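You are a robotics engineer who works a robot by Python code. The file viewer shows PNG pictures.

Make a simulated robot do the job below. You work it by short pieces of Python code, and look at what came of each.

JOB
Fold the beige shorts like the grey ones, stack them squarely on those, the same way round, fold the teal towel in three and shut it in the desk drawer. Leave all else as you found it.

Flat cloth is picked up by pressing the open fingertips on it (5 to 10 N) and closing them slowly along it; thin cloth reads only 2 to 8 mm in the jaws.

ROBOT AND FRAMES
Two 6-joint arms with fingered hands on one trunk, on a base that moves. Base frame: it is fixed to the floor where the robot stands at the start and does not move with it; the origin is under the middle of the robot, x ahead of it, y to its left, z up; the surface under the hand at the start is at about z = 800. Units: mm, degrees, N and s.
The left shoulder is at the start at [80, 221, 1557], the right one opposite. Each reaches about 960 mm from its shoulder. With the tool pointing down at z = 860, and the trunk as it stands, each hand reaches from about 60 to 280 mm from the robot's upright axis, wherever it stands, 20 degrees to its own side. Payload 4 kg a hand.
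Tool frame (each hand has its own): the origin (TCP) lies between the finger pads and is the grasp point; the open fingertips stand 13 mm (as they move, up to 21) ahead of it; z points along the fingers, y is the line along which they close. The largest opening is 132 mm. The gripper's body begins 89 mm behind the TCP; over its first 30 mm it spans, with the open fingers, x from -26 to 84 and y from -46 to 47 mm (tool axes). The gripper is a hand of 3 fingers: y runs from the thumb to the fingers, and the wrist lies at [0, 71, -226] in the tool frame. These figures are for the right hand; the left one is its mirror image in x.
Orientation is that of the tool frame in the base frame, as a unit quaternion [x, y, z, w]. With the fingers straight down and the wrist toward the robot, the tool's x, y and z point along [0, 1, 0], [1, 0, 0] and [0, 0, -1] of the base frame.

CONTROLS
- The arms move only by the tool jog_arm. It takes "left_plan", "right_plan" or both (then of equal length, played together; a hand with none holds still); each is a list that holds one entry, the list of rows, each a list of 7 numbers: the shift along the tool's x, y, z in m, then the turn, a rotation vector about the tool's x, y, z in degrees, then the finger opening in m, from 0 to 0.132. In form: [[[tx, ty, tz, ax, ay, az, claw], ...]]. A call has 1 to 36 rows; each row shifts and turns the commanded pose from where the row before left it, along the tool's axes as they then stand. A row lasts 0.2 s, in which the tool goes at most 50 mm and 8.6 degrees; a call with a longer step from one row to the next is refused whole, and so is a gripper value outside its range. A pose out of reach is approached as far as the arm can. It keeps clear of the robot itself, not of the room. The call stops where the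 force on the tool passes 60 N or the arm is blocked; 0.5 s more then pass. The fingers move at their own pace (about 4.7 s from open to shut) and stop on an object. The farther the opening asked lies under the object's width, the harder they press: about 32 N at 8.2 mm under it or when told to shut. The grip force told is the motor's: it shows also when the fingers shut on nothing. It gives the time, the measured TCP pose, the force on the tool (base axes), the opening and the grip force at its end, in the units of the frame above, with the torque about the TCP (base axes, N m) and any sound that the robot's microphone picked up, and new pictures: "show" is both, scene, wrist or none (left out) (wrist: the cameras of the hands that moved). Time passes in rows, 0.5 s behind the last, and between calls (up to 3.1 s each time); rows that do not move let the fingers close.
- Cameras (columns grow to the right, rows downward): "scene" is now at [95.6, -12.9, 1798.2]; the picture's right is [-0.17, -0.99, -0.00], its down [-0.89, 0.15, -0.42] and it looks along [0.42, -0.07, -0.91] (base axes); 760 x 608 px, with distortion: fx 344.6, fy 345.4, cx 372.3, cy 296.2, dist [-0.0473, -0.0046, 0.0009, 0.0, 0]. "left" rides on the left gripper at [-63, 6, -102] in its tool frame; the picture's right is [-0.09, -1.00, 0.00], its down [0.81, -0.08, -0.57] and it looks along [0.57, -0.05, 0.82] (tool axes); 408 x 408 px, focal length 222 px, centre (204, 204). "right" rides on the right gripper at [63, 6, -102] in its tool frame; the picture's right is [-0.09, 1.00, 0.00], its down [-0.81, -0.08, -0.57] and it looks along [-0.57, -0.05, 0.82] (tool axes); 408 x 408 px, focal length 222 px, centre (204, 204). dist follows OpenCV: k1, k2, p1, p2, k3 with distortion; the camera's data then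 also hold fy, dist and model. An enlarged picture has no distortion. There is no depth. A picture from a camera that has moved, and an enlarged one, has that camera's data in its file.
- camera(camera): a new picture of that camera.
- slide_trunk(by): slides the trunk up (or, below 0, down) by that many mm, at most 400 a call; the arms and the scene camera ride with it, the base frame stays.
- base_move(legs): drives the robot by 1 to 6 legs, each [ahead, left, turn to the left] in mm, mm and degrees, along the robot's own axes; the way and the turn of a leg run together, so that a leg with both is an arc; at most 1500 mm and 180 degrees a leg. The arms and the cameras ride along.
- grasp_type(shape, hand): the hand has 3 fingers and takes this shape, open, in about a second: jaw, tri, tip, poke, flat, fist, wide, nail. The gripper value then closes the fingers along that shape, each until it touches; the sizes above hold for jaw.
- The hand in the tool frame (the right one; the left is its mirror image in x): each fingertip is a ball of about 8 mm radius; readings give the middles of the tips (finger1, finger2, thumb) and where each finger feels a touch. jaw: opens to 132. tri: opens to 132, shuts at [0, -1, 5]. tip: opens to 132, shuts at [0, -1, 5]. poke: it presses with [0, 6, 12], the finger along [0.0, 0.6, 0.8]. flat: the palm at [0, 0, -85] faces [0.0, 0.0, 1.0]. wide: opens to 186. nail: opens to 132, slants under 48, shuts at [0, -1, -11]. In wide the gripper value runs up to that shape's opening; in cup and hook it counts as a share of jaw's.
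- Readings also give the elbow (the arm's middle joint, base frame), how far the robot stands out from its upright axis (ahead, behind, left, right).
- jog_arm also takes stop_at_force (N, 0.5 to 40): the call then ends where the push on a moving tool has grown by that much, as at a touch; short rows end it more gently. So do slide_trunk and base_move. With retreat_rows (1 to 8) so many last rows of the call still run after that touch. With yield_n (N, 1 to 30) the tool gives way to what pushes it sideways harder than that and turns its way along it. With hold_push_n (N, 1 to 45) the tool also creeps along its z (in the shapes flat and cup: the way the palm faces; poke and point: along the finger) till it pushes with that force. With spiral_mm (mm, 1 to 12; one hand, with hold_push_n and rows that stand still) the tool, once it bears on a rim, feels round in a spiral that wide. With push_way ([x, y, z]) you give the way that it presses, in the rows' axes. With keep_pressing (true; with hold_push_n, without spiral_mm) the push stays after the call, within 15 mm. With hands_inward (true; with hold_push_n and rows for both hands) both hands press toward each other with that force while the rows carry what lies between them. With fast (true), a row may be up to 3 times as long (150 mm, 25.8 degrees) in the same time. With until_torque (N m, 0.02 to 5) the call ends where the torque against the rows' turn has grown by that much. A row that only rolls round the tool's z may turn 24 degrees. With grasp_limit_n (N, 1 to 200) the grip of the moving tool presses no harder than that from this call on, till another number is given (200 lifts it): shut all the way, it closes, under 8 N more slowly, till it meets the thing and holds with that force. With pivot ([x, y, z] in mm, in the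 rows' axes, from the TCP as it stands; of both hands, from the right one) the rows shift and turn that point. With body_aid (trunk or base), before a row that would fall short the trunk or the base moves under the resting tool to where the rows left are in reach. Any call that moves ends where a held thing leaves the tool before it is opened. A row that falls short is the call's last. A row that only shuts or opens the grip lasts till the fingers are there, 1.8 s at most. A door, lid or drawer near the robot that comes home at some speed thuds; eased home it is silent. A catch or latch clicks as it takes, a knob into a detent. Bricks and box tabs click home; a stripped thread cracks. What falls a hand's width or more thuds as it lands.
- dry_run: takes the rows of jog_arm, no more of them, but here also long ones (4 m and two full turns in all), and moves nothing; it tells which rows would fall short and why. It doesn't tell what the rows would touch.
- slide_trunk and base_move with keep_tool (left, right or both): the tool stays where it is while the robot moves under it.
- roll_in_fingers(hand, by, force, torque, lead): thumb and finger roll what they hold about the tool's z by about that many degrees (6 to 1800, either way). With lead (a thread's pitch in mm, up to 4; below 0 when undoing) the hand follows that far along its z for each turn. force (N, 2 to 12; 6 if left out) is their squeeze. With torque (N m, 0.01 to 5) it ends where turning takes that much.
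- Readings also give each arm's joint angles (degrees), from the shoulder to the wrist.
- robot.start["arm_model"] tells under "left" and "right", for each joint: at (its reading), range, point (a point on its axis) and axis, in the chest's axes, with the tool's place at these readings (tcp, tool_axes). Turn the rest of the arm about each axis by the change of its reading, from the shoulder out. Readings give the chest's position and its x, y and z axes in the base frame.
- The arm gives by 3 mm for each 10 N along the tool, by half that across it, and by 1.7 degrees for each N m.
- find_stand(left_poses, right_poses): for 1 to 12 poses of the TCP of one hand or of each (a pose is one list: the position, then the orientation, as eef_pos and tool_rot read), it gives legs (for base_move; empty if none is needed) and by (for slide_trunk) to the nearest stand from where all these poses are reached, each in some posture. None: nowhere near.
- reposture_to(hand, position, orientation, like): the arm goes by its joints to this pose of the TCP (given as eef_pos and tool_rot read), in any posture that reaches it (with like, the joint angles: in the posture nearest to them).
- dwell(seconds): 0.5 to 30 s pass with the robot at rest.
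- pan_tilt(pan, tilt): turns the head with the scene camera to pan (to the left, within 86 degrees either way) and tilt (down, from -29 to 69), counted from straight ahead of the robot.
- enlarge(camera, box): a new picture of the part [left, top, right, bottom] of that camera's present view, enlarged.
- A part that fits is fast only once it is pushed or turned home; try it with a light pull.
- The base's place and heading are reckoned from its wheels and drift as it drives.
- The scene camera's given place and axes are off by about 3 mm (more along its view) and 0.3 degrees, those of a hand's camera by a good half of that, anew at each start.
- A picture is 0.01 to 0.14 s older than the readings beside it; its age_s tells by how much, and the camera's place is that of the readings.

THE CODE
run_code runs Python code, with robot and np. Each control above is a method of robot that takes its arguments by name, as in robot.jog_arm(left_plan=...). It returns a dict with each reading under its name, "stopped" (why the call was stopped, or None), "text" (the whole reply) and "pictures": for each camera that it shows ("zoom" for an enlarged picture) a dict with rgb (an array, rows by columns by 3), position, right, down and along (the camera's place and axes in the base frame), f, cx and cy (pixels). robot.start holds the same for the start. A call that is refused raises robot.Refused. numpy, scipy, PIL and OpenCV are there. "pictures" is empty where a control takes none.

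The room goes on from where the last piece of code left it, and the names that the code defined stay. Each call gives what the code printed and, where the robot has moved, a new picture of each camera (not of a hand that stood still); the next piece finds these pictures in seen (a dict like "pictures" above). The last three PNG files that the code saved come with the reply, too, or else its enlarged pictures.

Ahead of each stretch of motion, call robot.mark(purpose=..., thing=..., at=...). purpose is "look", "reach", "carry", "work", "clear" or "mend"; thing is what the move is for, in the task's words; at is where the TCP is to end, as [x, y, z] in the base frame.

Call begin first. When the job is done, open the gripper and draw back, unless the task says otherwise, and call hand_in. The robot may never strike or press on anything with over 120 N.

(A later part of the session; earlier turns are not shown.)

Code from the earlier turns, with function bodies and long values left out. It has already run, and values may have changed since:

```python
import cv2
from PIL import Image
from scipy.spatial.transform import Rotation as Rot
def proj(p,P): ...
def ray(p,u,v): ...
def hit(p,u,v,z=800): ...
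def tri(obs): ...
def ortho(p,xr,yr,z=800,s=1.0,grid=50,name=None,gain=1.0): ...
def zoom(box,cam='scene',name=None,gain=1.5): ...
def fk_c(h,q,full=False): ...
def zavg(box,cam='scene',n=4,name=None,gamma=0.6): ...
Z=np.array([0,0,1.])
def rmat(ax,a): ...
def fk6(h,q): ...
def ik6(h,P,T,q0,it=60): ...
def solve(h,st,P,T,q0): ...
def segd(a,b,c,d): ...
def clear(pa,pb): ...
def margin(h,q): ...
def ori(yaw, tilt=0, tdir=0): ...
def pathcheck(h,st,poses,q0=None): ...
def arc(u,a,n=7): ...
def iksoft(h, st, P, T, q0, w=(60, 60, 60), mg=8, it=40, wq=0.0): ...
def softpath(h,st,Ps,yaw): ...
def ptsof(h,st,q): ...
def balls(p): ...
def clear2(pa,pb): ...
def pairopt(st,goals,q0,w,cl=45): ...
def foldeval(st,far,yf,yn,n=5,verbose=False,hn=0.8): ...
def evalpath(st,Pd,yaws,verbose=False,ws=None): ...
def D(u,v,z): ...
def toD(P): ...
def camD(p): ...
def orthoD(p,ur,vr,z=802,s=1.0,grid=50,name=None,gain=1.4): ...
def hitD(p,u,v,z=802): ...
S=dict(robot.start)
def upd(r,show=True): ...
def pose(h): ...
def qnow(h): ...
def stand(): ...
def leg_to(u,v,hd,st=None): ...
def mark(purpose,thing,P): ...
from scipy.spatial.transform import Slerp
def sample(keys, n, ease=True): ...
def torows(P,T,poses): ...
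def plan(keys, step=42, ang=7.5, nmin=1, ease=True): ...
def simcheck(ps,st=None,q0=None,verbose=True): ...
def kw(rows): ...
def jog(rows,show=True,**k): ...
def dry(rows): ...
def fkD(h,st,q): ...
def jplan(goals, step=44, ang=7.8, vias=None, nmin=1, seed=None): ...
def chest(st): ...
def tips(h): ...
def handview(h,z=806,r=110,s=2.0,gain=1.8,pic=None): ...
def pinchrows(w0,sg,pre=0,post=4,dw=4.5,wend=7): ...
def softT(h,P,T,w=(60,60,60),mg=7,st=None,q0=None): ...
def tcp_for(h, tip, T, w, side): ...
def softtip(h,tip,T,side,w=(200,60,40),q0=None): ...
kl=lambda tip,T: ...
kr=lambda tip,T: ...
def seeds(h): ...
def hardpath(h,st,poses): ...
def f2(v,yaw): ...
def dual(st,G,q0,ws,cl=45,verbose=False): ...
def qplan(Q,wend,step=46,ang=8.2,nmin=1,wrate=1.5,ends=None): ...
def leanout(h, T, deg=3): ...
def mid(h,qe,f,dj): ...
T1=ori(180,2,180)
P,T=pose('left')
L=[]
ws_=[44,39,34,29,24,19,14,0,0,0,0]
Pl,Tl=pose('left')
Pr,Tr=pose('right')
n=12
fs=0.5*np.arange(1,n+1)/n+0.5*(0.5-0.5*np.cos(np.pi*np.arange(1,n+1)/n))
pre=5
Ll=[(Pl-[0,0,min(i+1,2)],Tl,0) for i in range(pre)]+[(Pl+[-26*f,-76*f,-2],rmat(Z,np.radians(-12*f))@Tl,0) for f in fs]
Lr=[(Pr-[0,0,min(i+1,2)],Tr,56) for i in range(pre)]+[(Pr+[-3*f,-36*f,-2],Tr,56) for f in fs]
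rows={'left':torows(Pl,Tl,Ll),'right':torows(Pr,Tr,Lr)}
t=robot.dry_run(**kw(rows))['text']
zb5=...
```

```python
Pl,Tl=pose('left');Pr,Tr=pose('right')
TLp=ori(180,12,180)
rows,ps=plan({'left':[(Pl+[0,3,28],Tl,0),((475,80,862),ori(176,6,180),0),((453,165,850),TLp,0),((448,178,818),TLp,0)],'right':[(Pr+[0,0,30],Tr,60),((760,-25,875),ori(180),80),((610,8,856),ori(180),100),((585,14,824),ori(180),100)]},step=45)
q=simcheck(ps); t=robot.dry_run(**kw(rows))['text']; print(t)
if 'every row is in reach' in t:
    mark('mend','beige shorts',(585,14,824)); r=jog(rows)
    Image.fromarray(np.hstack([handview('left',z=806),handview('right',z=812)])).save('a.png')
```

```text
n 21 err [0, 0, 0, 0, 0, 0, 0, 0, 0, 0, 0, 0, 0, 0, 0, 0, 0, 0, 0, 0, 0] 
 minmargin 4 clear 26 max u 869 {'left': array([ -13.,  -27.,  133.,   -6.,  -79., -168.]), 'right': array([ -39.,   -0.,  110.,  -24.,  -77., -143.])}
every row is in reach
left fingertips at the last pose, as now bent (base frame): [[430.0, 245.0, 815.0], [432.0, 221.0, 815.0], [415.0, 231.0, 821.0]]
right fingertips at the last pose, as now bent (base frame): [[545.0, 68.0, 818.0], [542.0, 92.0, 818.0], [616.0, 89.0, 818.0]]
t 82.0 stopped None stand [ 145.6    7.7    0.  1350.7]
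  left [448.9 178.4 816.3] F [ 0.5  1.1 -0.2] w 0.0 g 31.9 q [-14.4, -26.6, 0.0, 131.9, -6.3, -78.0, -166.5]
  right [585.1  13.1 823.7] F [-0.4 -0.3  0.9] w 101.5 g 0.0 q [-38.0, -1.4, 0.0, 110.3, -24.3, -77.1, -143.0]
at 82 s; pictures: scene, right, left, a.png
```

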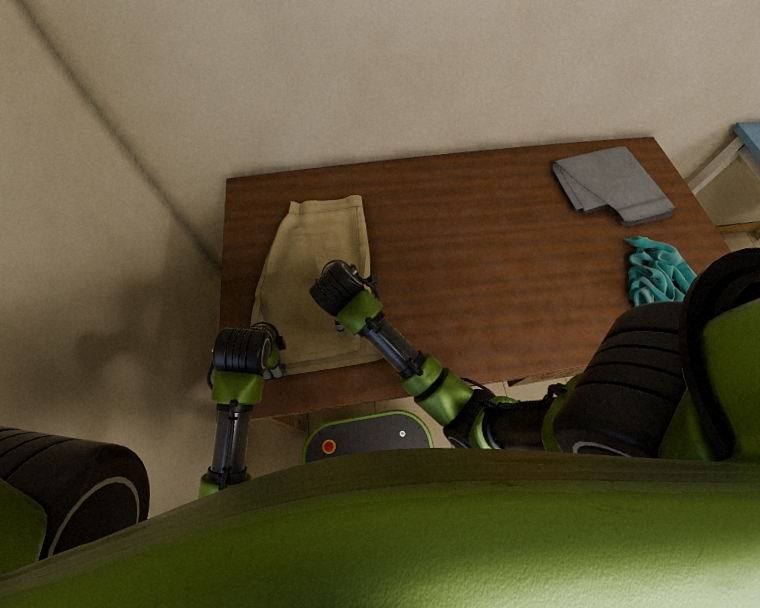

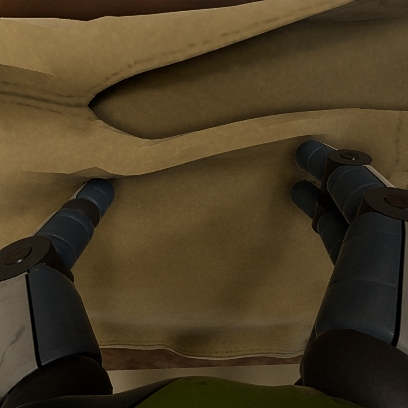

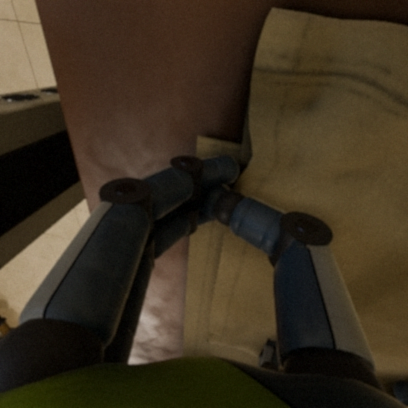

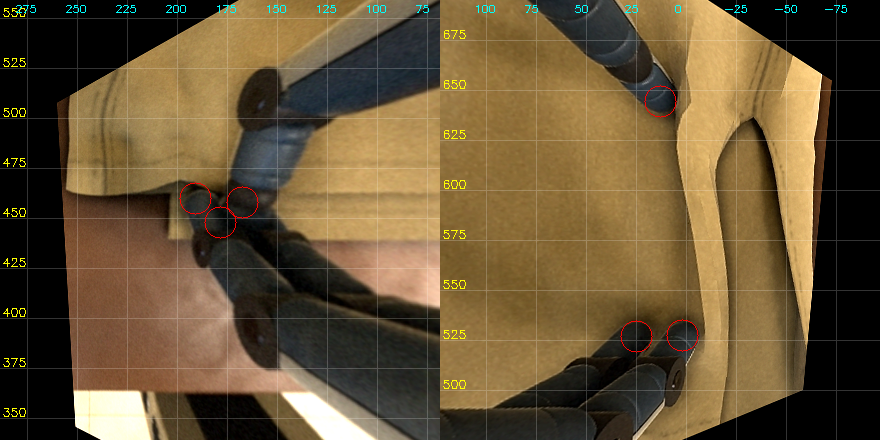

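```python
Pl,Tl=pose('left');Pr,Tr=pose('right')
n=9; fs=0.5*np.arange(1,n+1)/n+0.5*(0.5-0.5*np.cos(np.pi*np.arange(1,n+1)/n)); pre=7
Ll=[(Pl+[-8*min(1,(i+1)/2),0,-min(max(0,i-1)*2,4)],Tl,0) for i in range(pre+n)]
Lr=[(Pr-[0,0,min((i+1)*1.5,4.5)],Tr,100) for i in range(pre)]+[(Pr+[-12*f,-46*f,-4.5],rmat(Z,np.radians(-4*f))@Tr,100) for f in fs]
rows={'left':torows(Pl,Tl,Ll),'right':torows(Pr,Tr,Lr)}
mark('mend','beige shorts',Lr[-1][0]); r=jog(rows,hold_push_n=2.5)
zb5=zoom([200,150,450,400])
orthoD(zb5,(330,1000),(-200,400),z=812,s=1.3,name='b.png',gain=1.6)
Image.fromarray(np.hstack([handview('left',z=806),handview('right',z=812)])).save('a.png')
```

```text
t 85.7 stopped None stand [ 145.6    7.7    0.  1350.7]
  left [440.7 178.2 812.6] F [0.6 0.2 3.4] w 0.0 g 32.1 q [-15.0, -28.1, 0.0, 132.1, -6.6, -76.7, -165.8]
  right [572.9 -32.6 818.3] F [0.9 1.7 1.7] w 101.2 g 0.1 q [-33.7, -6.8, 0.0, 114.9, -23.9, -76.0, -143.1]
at 86 s; pictures: scene, right, left, b.png, a.png
```

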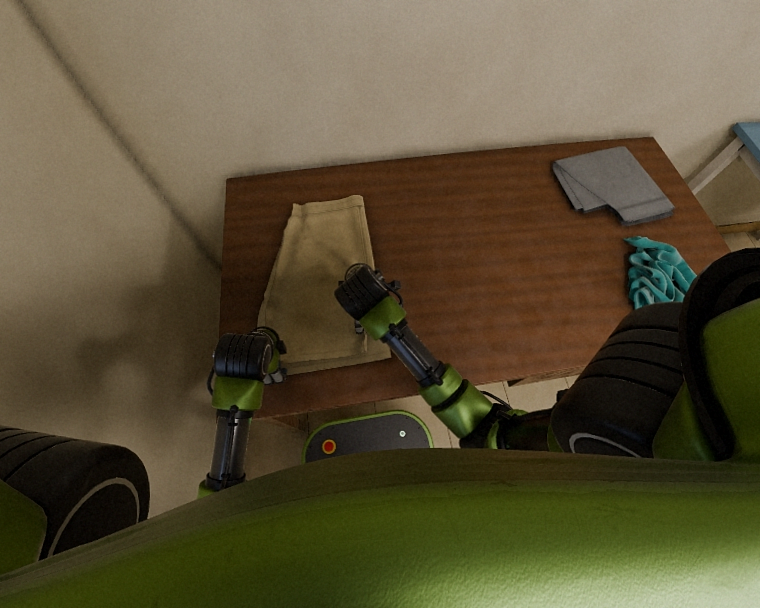

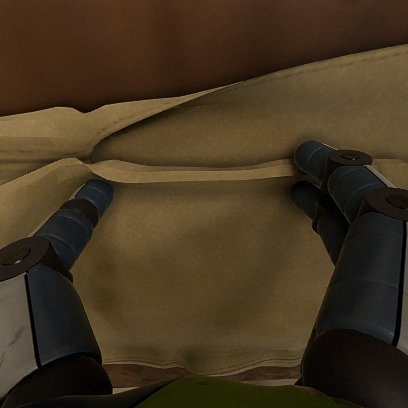

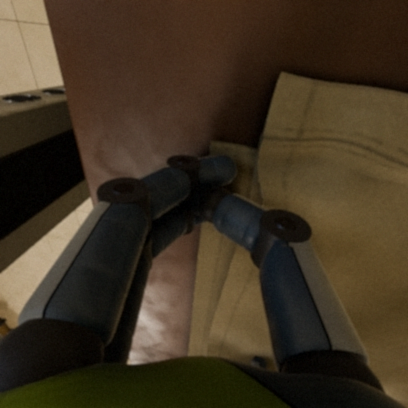

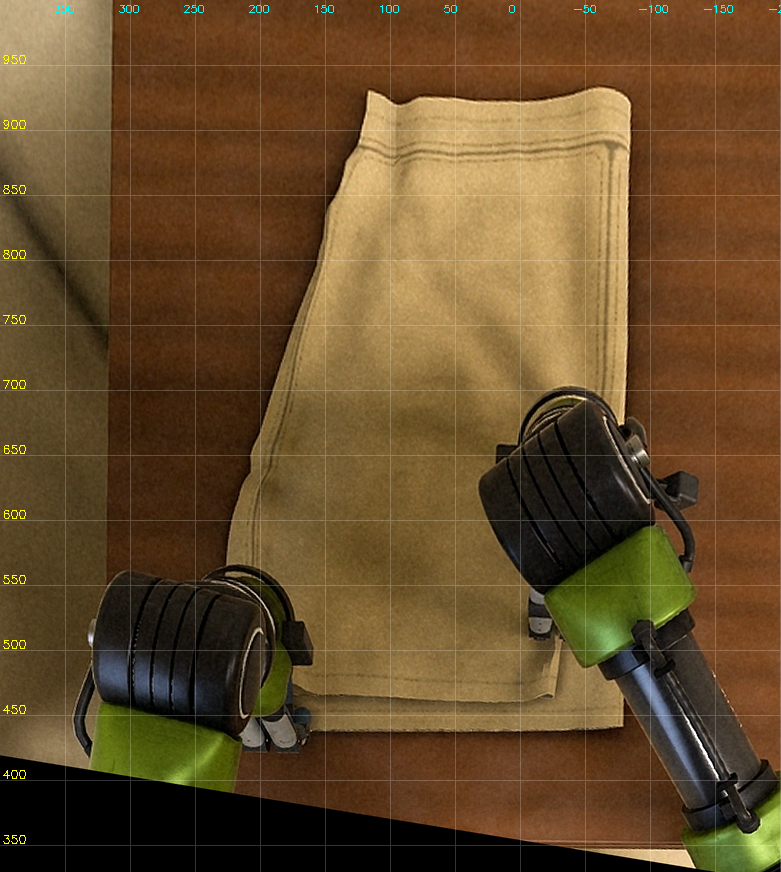

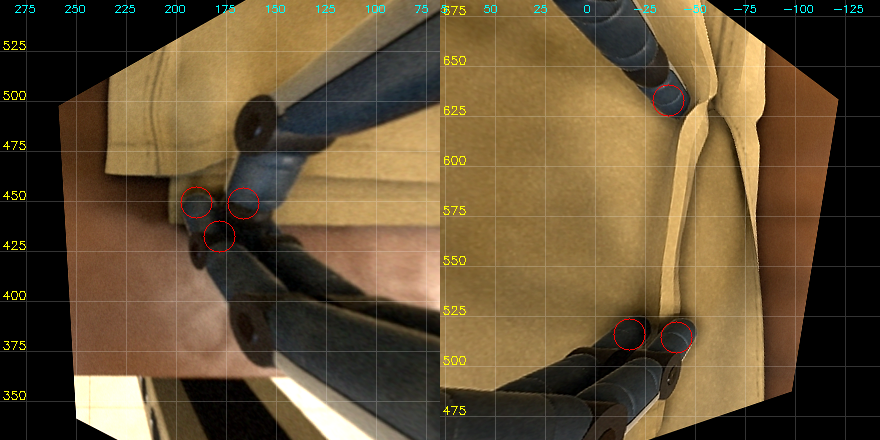

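```python
Pl,Tl=pose('left');Pr,Tr=pose('right')
TL=leanout('left',ori(180,4.5,180),2.8);TR=leanout('right',ori(180,4.5,180),2.8)
rows,ps=plan({'left':[(Pl+[0,0,40],Tl,8),((640,130,885),ori(181,6,180),56),((850,80,875),TL,56),((894,72,846),TL,56)],'right':[(Pr+[0,0,38],Tr,92),((720,-50,885),ori(180,2,180),60),((865,-58,875),TR,56),((894,-56,846),TR,56)]},step=45)
q=simcheck(ps); t=robot.dry_run(**kw(rows))['text']; print(t)
if 'every row is in reach' in t:
    mark('reach','beige shorts',(894,-56,846)); r=jog(rows)
    Image.fromarray(np.hstack([handview('left',z=809),handview('right',z=812)])).save('a.png')
```

```text
n 31 err [0, 0, 0, 0, 0, 0, 0, 0, 0, 0, 0, 0, 0, 0, 0, 0, 0, 0, 0, 0, 0, 0, 0, 0, 0, 0, 0, 0, 0, 0, 0] 
 minmargin 4 clear 35 max u 902 {'left': array([ -13.,   44.,   47.,   -6.,  -56., -165.]), 'right': array([ -14.,   45.,   46.,   -7.,  -56., -163.])}
every row is in reach
left fingertips at the last pose, as now bent (base frame): [[886.0, 195.0, 842.0], [888.0, 171.0, 843.0], [870.0, 181.0, 847.0]]
right fingertips at the last pose, as now bent (base frame): [[839.0, 34.0, 845.0], [836.0, 58.0, 846.0], [953.0, 60.0, 838.0]]
t 96.0 stopped None stand [ 145.6    7.7    0.  1350.7]
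  left [894.6  73.  844. ] F [-0.4 -0.1  0.4] w 55.6 g 0.0 q [-13.6, 43.8, 0.0, 47.6, -6.4, -56.5, -164.0]
  right [895.  -57.5 845.6] F [0.4 0.2 0.7] w 56.5 g 0.0 q [-13.0, 42.8, 0.0, 49.7, -6.8, -57.2, -163.7]
at 96 s; pictures: scene, right, left, a.png
```

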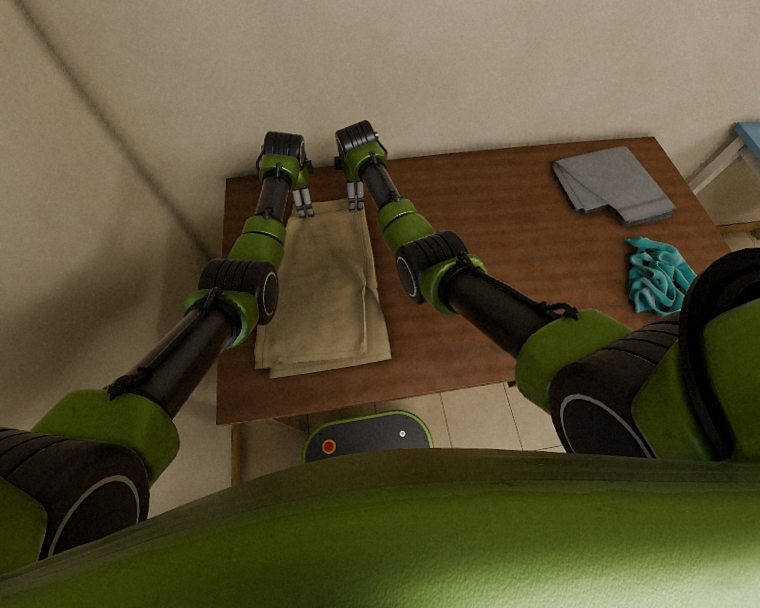

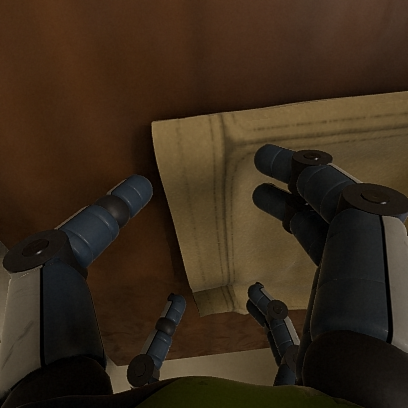

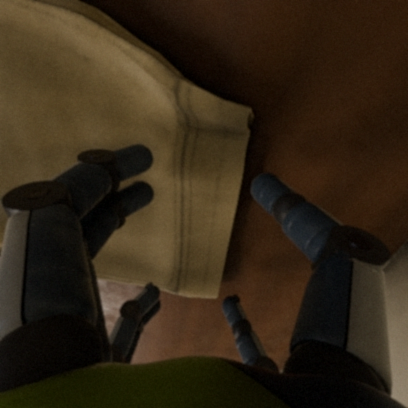

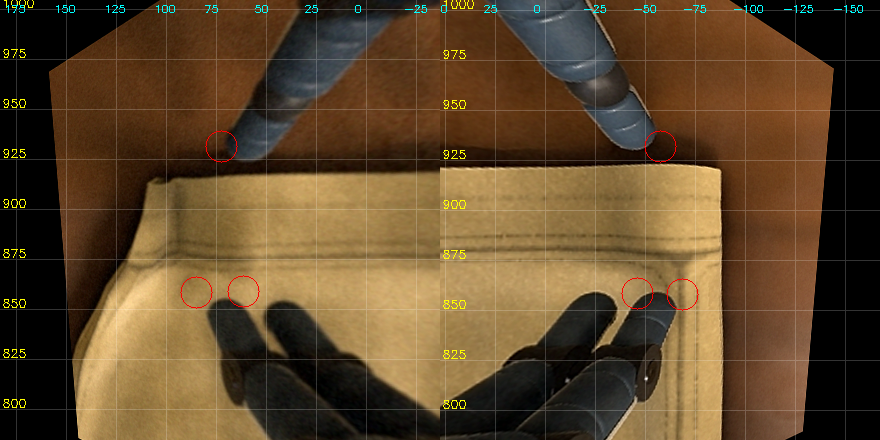

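```python
rows={}
for h,du in (('left',-3),('right',0)):
    P,T=pose(h); dz=P[2]-820
    L=[(P+np.array([du,0,-dz])*f,T,56) for f in (0.35,0.7,0.92,1)]+[(P+[du,0,-dz],T,56)]*7
    Pb=L[-1][0]; w=56
    while w>0:
        w=w-4.5 if w-4.5>13 else 0
        L.append((Pb+[-(56-max(w,12))/2,0,0],T,w))
    L+=[L[-1]]*4
    rows[h]=torows(P,T,L)
mark('reach','beige shorts',(872,-57,816)); r=jog(rows,hold_push_n=7)
print(S['left_fingertips'],S['right_fingertips'])
zavg([110,90,310,290],cam='left',name='a.png',gamma=0.6,n=2); zavg([110,90,310,290],cam='right',name='b.png',gamma=0.6,n=2)
Image.fromarray(np.hstack([cv2.resize(np.array(Image.open(n)),(612,612)) for n in ('a.png','b.png')])).save('d.png')
a3=zavg([270,170,400,270],name='c.png',gamma=0.7,n=2)
```

```text
t 101.2 stopped None stand [ 145.6    7.7    0.  1350.7]
  left [870.1  72.1 814.2] F [ 2.9 -0.6  6.2] w 15.8 g 32.1 q [-14.2, 38.8, 0.0, 51.5, -6.8, -55.3, -163.2]
  right [874.1 -56.5 814.8] F [1.4 0.5 7.3] w 16.1 g 32.1 q [-13.5, 38.7, 0.0, 51.7, -7.4, -55.0, -162.8]
[[-11.5, 7.9, 1.4], [12.0, 7.9, 2.1], [0.0, -7.9, -1.2]] [[11.8, 9.0, 2.2], [-11.9, 9.0, 2.1], [-0.4, -7.9, -0.9]]
at 101 s; pictures: scene, right, left, b.png, d.png, c.png
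```

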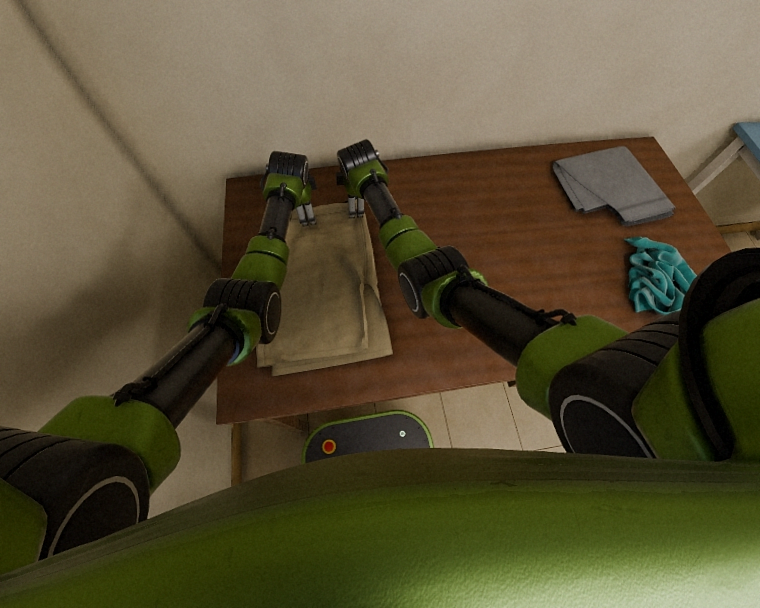

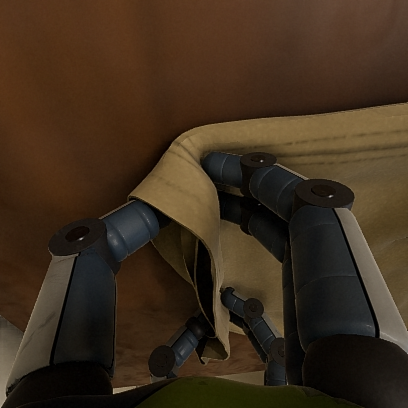

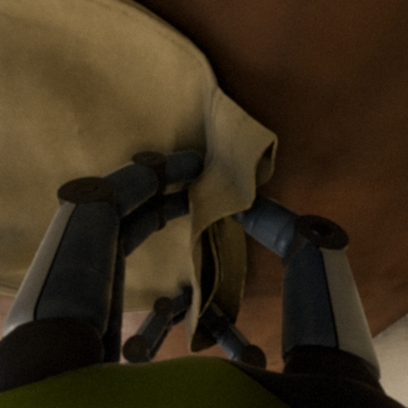

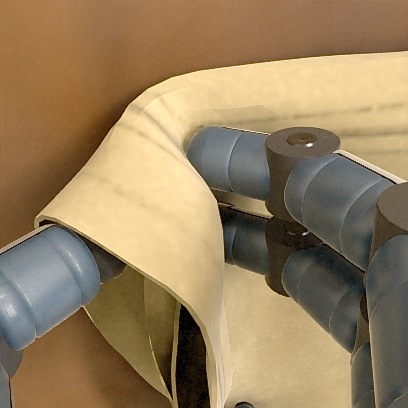

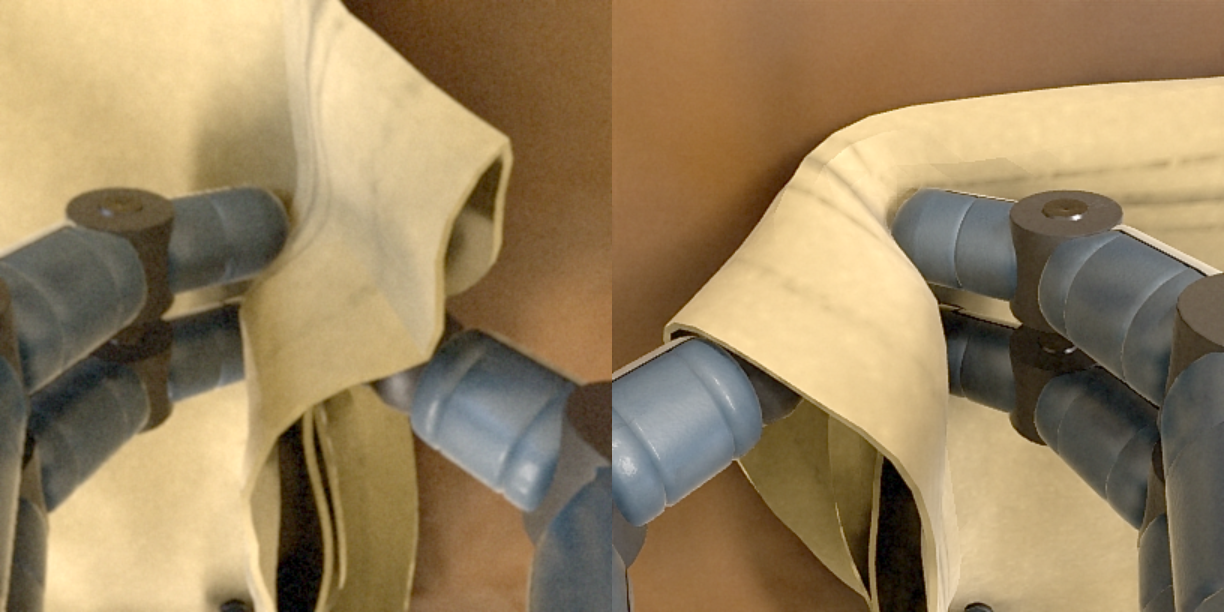

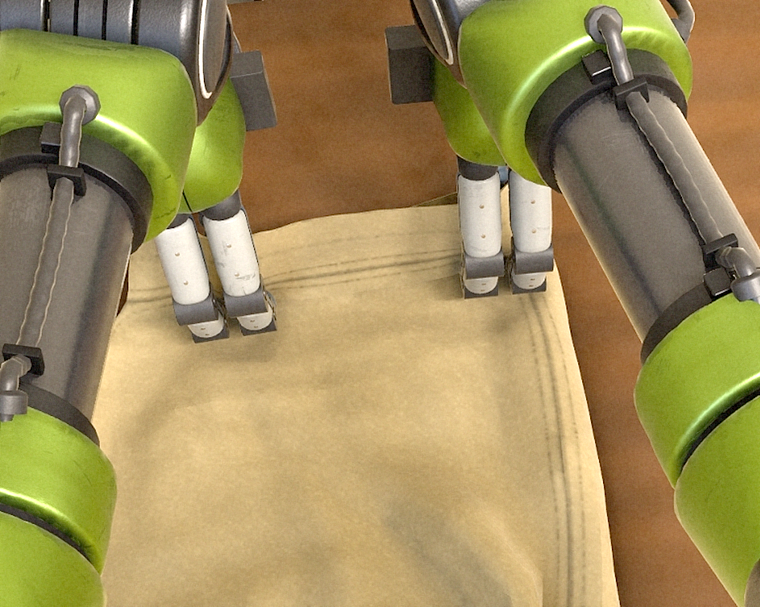

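```python
def OL(t): return leanout('left',ori(180,t,180),3)
def OR(t): return leanout('right',ori(180,t,180),3)
rows,ps=plan({'left':[((835,72,872),OL(3),0),((765,72,940),OL(2),0),((665,72,992),OL(5),0)],'right':[((838,-56,872),OR(3),0),((767,-56,940),OR(2),0),((665,-56,992),OR(5),0)]},step=30)
q=simcheck(ps); t=robot.dry_run(**kw(rows))['text']; print(t)
if 'every row is in reach' in t:
    mark('work','beige shorts',(665,-56,992)); r=jog(rows)
    zb5=zoom([200,150,450,400])
    orthoD(zb5,(330,1000),(-200,400),z=808,s=1.3,name='b.png',gain=1.6)
```

```text
n 14 err [0, 0, 0, 0, 0, 0, 0, 0, 0, 0, 0, 0, 0, 0] 
 minmargin 7 clear 35 max u 878 {'left': array([ -20.,   17.,  119.,   -9., -102., -164.]), 'right': array([ -21.,   18.,  118.,  -10., -102., -163.])}
every row is in reach
left fingertips at the last pose, as now bent (base frame): [[640.0, 164.0, 986.0], [643.0, 140.0, 987.0], [658.0, 154.0, 988.0]]
right fingertips at the last pose, as now bent (base frame): [[658.0, 12.0, 987.0], [655.0, 35.0, 989.0], [674.0, 26.0, 989.0]]
t 104.7 stopped None stand [ 145.6    7.7    0.  1350.7]
  left [663.7  72.2 988.1] F [ 0.   0.1 -0.6] w 15.1 g 32.0 q [-21.0, 16.7, 0.0, 118.9, -9.6, -101.3, -163.2]
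  right [663.6 -56.7 989.4] F [0.5 0.3 0.3] w 13.7 g 31.9 q [-20.2, 16.3, 0.0, 119.6, -9.4, -101.6, -163.1]
at 105 s; pictures: scene, right, left, b.png
```

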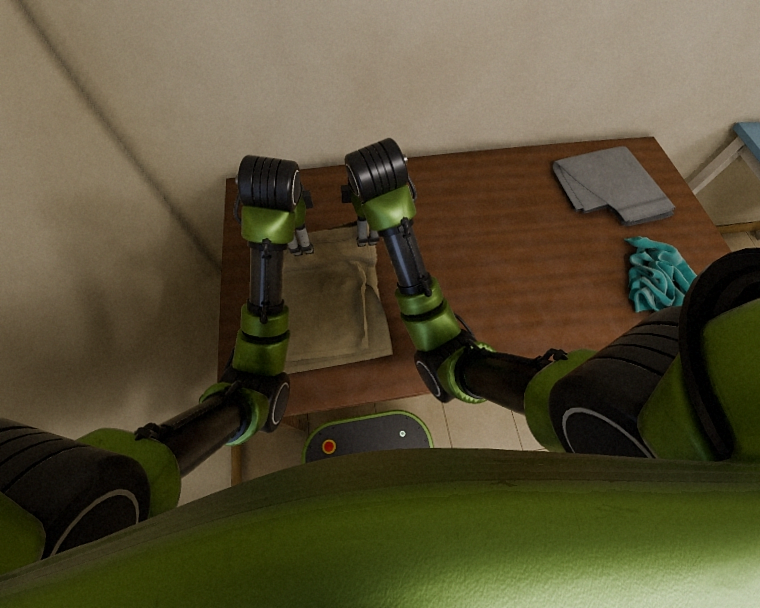

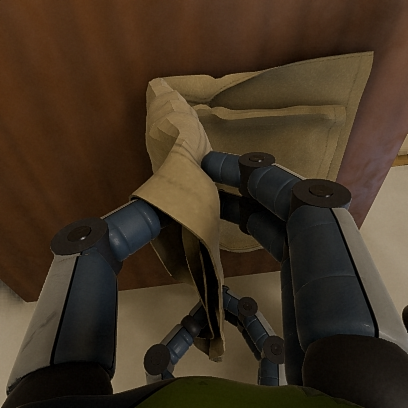

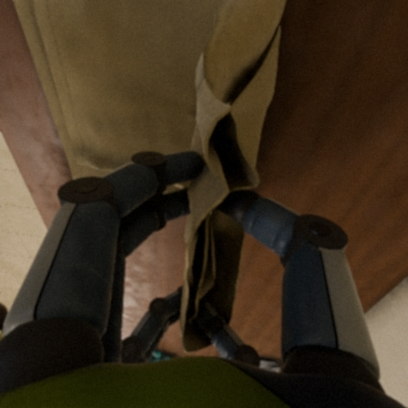

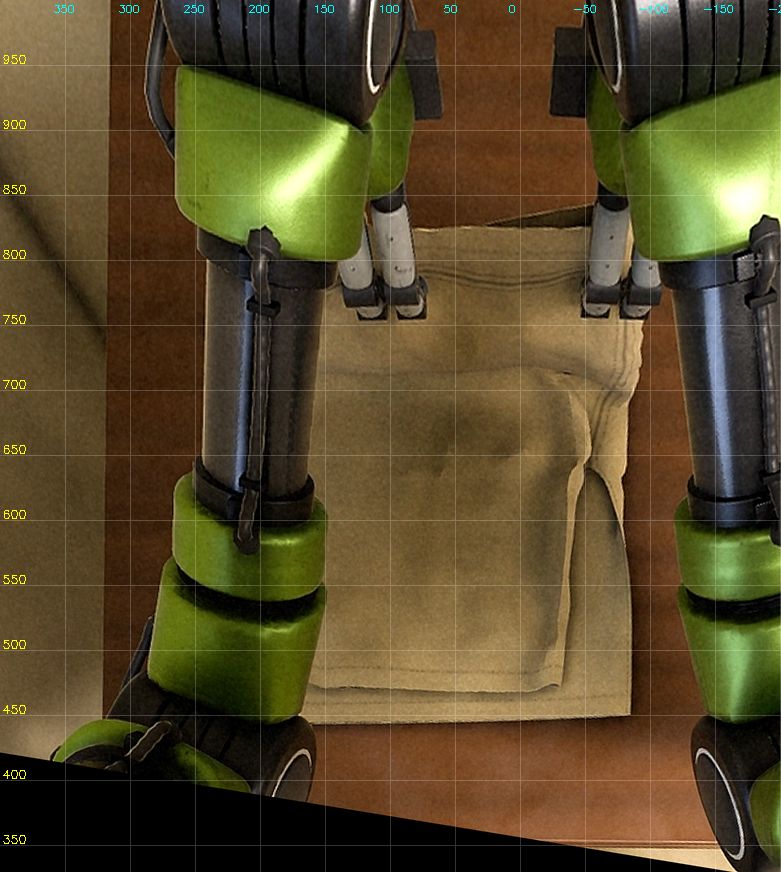

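```python
rows,ps=plan({'left':[((575,72,965),OL(10),0),((505,72,905),OL(14),0),((456,72,838),OL(14),0)],'right':[((575,-56,965),OR(10),0),((507,-56,905),OR(14),0),((459,-56,838),OR(14),0)]},step=28)
q=simcheck(ps); t=robot.dry_run(**kw(rows))['text']; print(t)
if 'every row is in reach' in t:
    mark('work','beige shorts',(459,-56,838)); r=jog(rows)
    zb5=zoom([200,180,450,420])
    orthoD(zb5,(330,800),(-200,400),z=820,s=1.5,name='b.png',gain=1.6)
```

```text
n 14 err [0, 0, 0, 0, 0, 0, 0, 0, 0, 0, 0, 0, 0, 0] 
 minmargin 8 clear 36 max u 661 {'left': array([ -33.,  -17.,  129.,  -11.,  -89., -149.]), 'right': array([ -34.,  -16.,  128.,  -12.,  -89., -147.])}
every row is in reach
left fingertips at the last pose, as now bent (base frame): [[434.0, 139.0, 837.0], [437.0, 115.0, 838.0], [452.0, 129.0, 836.0]]
right fingertips at the last pose, as now bent (base frame): [[454.0, -14.0, 837.0], [451.0, 10.0, 839.0], [469.0, 0.0, 837.0]]
t 108.6 stopped None stand [ 145.6    7.7    0.  1350.7]
  left [456.3  72.3 837.7] F [ 0.3 -0.6 -0.3] w 14.5 g 32.1 q [-34.4, -16.7, 0.0, 128.7, -12.2, -88.7, -147.6]
  right [457.7 -57.5 839. ] F [0.5 1.  0.9] w 13.5 g 32.4 q [-33.3, -16.9, 0.0, 129.1, -11.7, -88.8, -147.9]
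at 109 s; pictures: scene, right, left, b.png
```

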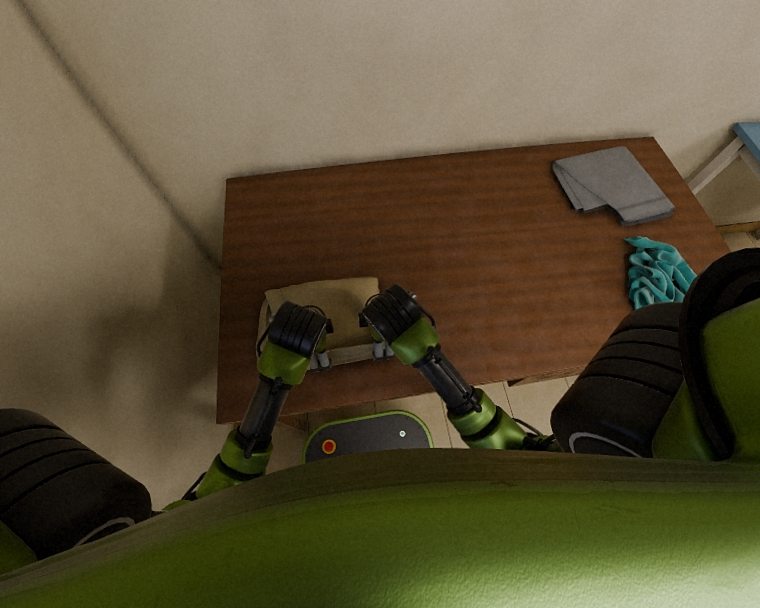

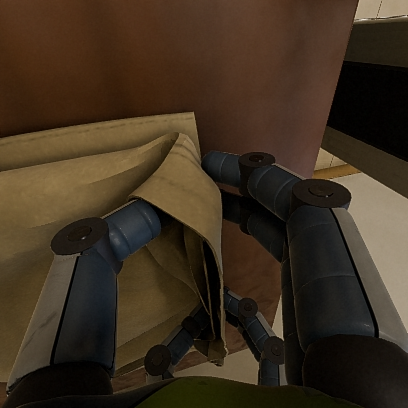

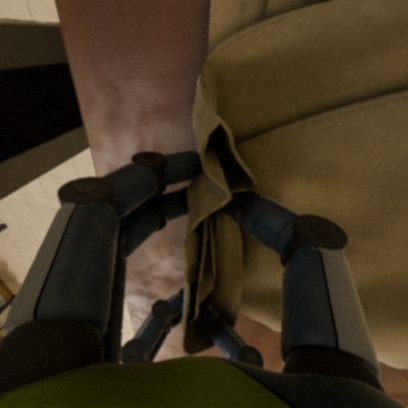

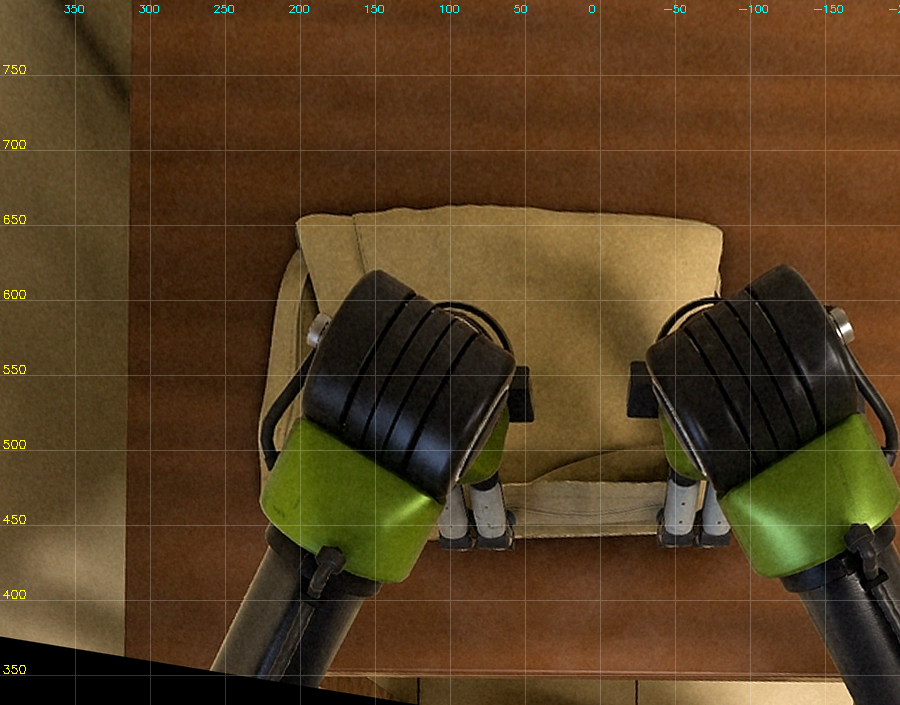

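```python
ps={}
for h,Tend in (('left',OL(30)),('right',OR(30))):
    P,T=pose(h); off=lambda w: np.array([0,-(w/2+6),2.])
    tip0=P+T@off(6); L=[]; n=15
    sl=Slerp([0,1],Rot.from_matrix([T,Tend]))
    for i in range(1,n+1):
        w=min(14+5.5*i,80); f=np.clip((i-3)/(n-3),0,1); f=0.5*f+0.5*(0.5-0.5*np.cos(np.pi*f))
        Ti=sl(f).as_matrix(); wl=min(8+5.5*i,80)
        tip=tip0+np.array([-60*f,0,1*f]); L.append((tip-Ti@off(wl),Ti,w))
    ps[h]=L; print(h,np.round(tip0),np.round(L[-1][0]))
rows={h:torows(*pose(h),ps[h]) for h in ps}
simcheck(ps); t=robot.dry_run(**kw(rows))['text']; print(t)
if 'every row is in reach' in t:
    mark('work','beige shorts',ps['right'][-1][0]); r=jog(rows)
    zb5=zoom([200,200,450,440])
    orthoD(zb5,(300,750),(-200,400),z=820,s=1.5,name='b.png',gain=1.6)
```

```text
left [465.  72. 834.] [366.  73. 859.]
right [466. -57. 835.] [367. -59. 861.]
n 15 err [0, 0, 0, 0, 0, 0, 0, 0, 0, 0, 0, 0, 0, 0, 0] 
 minmargin 10 clear 37 max u 478 {'left': array([ -36.,  -20.,  134.,   -4., -105., -145.]), 'right': array([ -37.,  -18.,  134.,   -4., -105., -144.])}
every row is in reach
left fingertips at the last pose, as now bent (base frame): [[344.0, 129.0, 860.0], [347.0, 105.0, 861.0], [360.0, 118.0, 856.0]]
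right fingertips at the last pose, as now bent (base frame): [[365.0, -26.0, 861.0], [362.0, -3.0, 863.0], [379.0, -12.0, 857.0]]
t 112.4 stopped None stand [ 145.6    7.7    0.  1350.7]
  left [365.6  73.5 858.8] F [ 1.9  0.6 -1.3] w 80.2 g 0.1 q [-37.3, -19.6, 0.0, 133.7, -3.7, -104.0, -144.2]
  right [367.4 -58.8 860.7] F [0.2 0.6 1.9] w 79.5 g 0.1 q [-36.3, -19.6, 0.0, 133.9, -3.6, -104.6, -144.3]
at 112 s; pictures: scene, right, left, b.png
```

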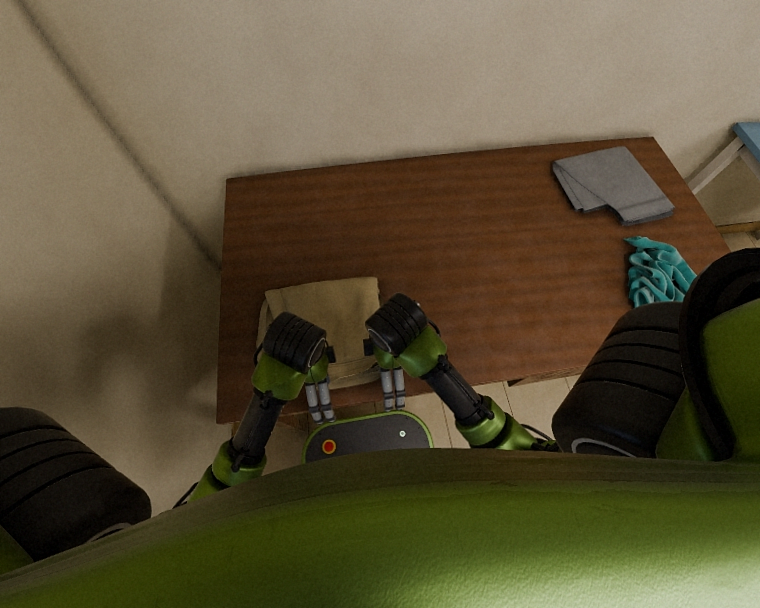

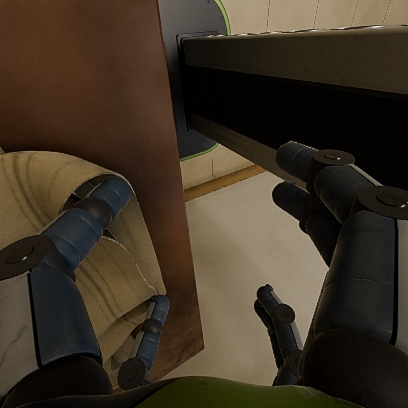

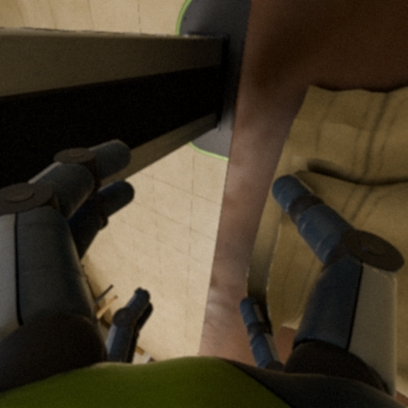

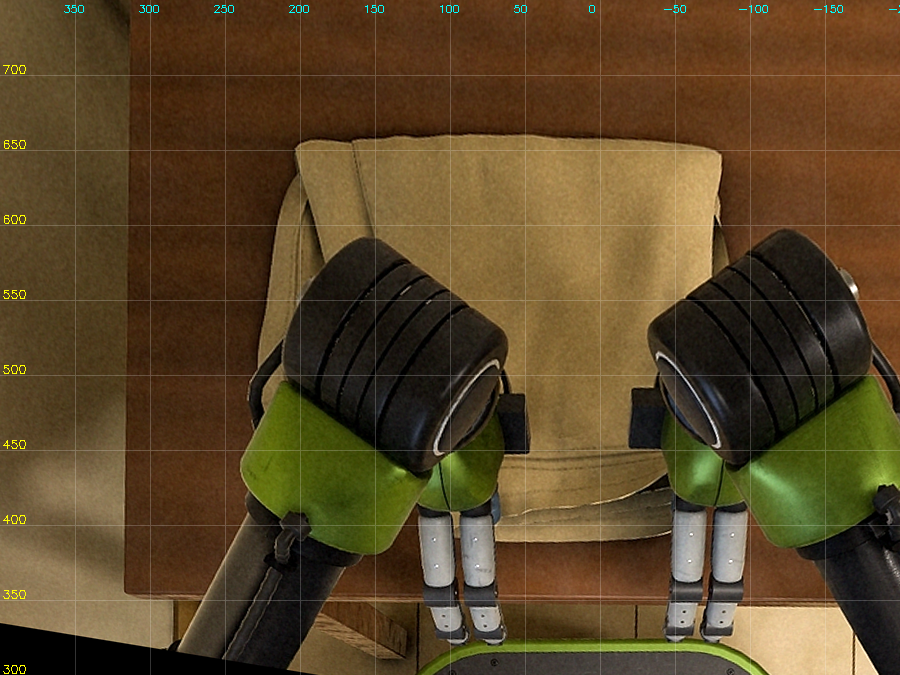

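```python
zavg([200,70,400,270],cam='left',name='a.png',gamma=0.6,n=2); zavg([0,120,200,320],cam='right',name='b.png',gamma=0.6,n=2)
Image.fromarray(np.hstack([cv2.resize(np.array(Image.open(n)),(612,612)) for n in ('a.png','b.png')])).save('d.png')
a3=zavg([330,340,420,410],name='c.png',gamma=0.7,n=2)
```

```text
at 112 s; pictures: b.png, d.png, c.png
```

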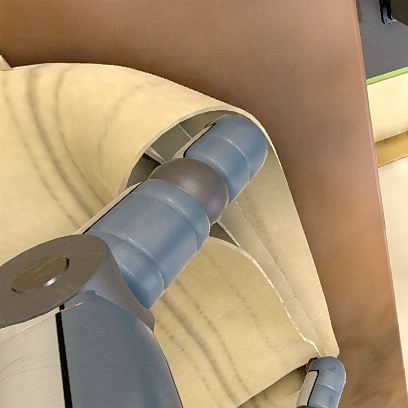

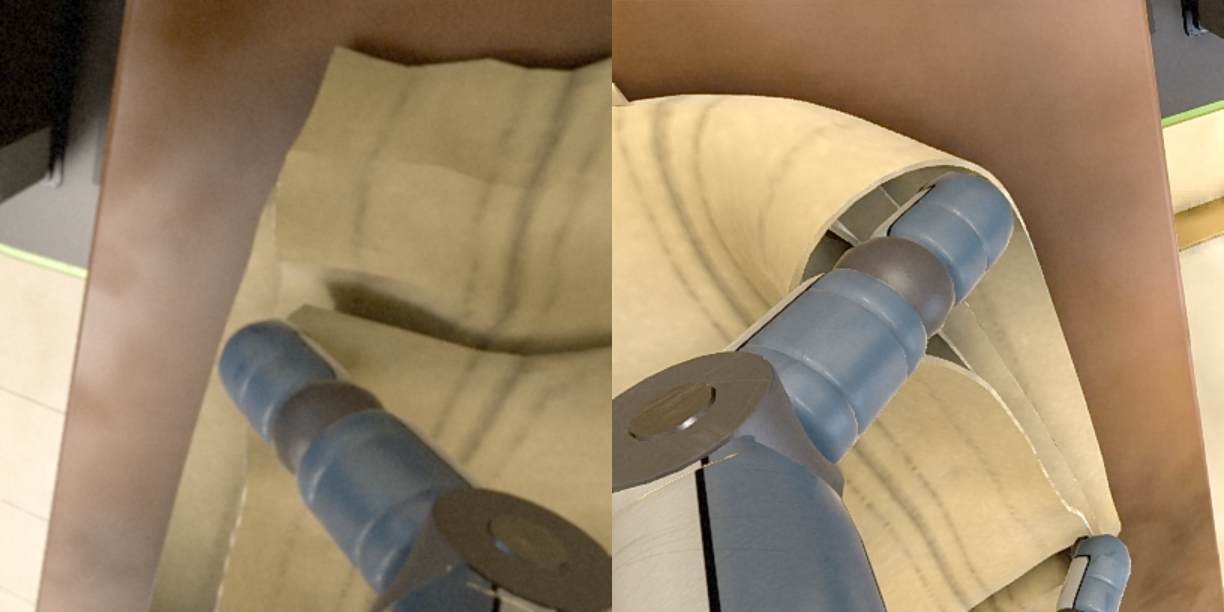

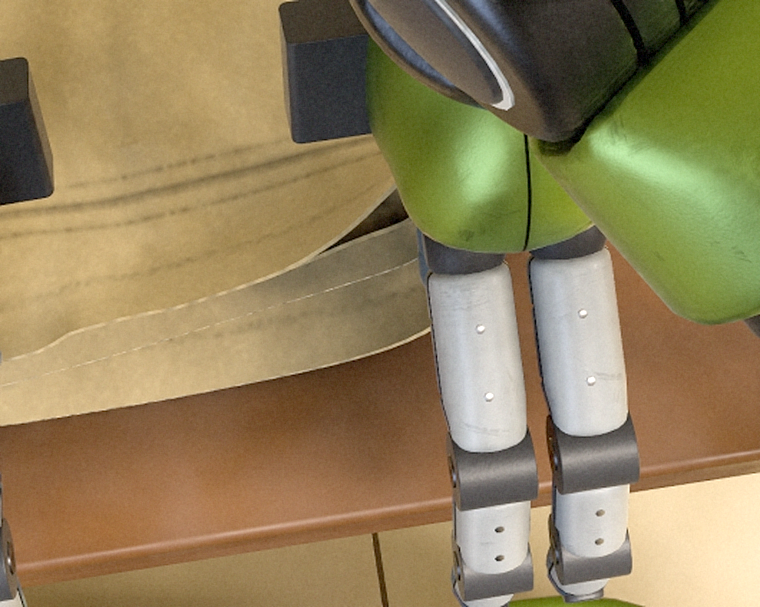

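```python
Pl,Tl=pose('left');Pr,Tr=pose('right')
TL=ori(180,7,180);TR=ori(168,7,168)
rows,ps=plan({'left':[(Pl+[-4,14,36],OL(29),80),((420,105,915),OL(20),70),((560,130,905),ori(180,10,180),56),((632,135,868),TL,56)],'right':[(Pr+[-4,13,36],OR(29),80),((420,-45,915),OR(20),70),((560,-42,905),ori(172,10,172),56),((630,-40,868),TR,56)]},step=42)
q=simcheck(ps); t=robot.dry_run(**kw(rows))['text']; print(t)
if 'every row is in reach' in t:
    mark('reach','beige shorts',(630,-40,868)); r=jog(rows)
    zb5=zoom([200,200,450,440])
    orthoD(zb5,(300,750),(-200,400),z=818,s=1.5,name='b.png',gain=1.6)
    Image.fromarray(np.hstack([handview('left',z=818),handview('right',z=818)])).save('a.png')
```

```text
n 20 err [0, 0, 0, 0, 0, 0, 0, 0, 0, 0, 0, 0, 0, 0, 0, 0, 0, 0, 0, 0] 
 minmargin 3 clear 37 max u 644 {'left': array([ -14.,    2.,  115.,   -7.,  -85., -168.]), 'right': array([ -27.,    7.,  109.,  -20.,  -90., -145.])}
every row is in reach
left fingertips at the last pose, as now bent (base frame): [[562.0, 218.0, 868.0], [565.0, 194.0, 868.0], [658.0, 218.0, 857.0]]
right fingertips at the last pose, as now bent (base frame): [[581.0, 31.0, 868.0], [583.0, 55.0, 868.0], [678.0, 35.0, 858.0]]
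t 116.9 stopped None stand [ 145.6    7.7    0.  1350.7]
  left [632.3 135.3 867. ] F [-0.7  0.7  0.4] w 56.2 g 0.0 q [-14.8, 2.4, 0.0, 114.9, -7.7, -85.3, -167.2]
  right [630.9 -39.  867.1] F [-0.1 -0.3  0.4] w 56.2 g 0.1 q [-26.5, 6.3, 0.0, 110.1, -19.8, -89.5, -145.9]
at 117 s; pictures: scene, right, left, b.png, a.png
```

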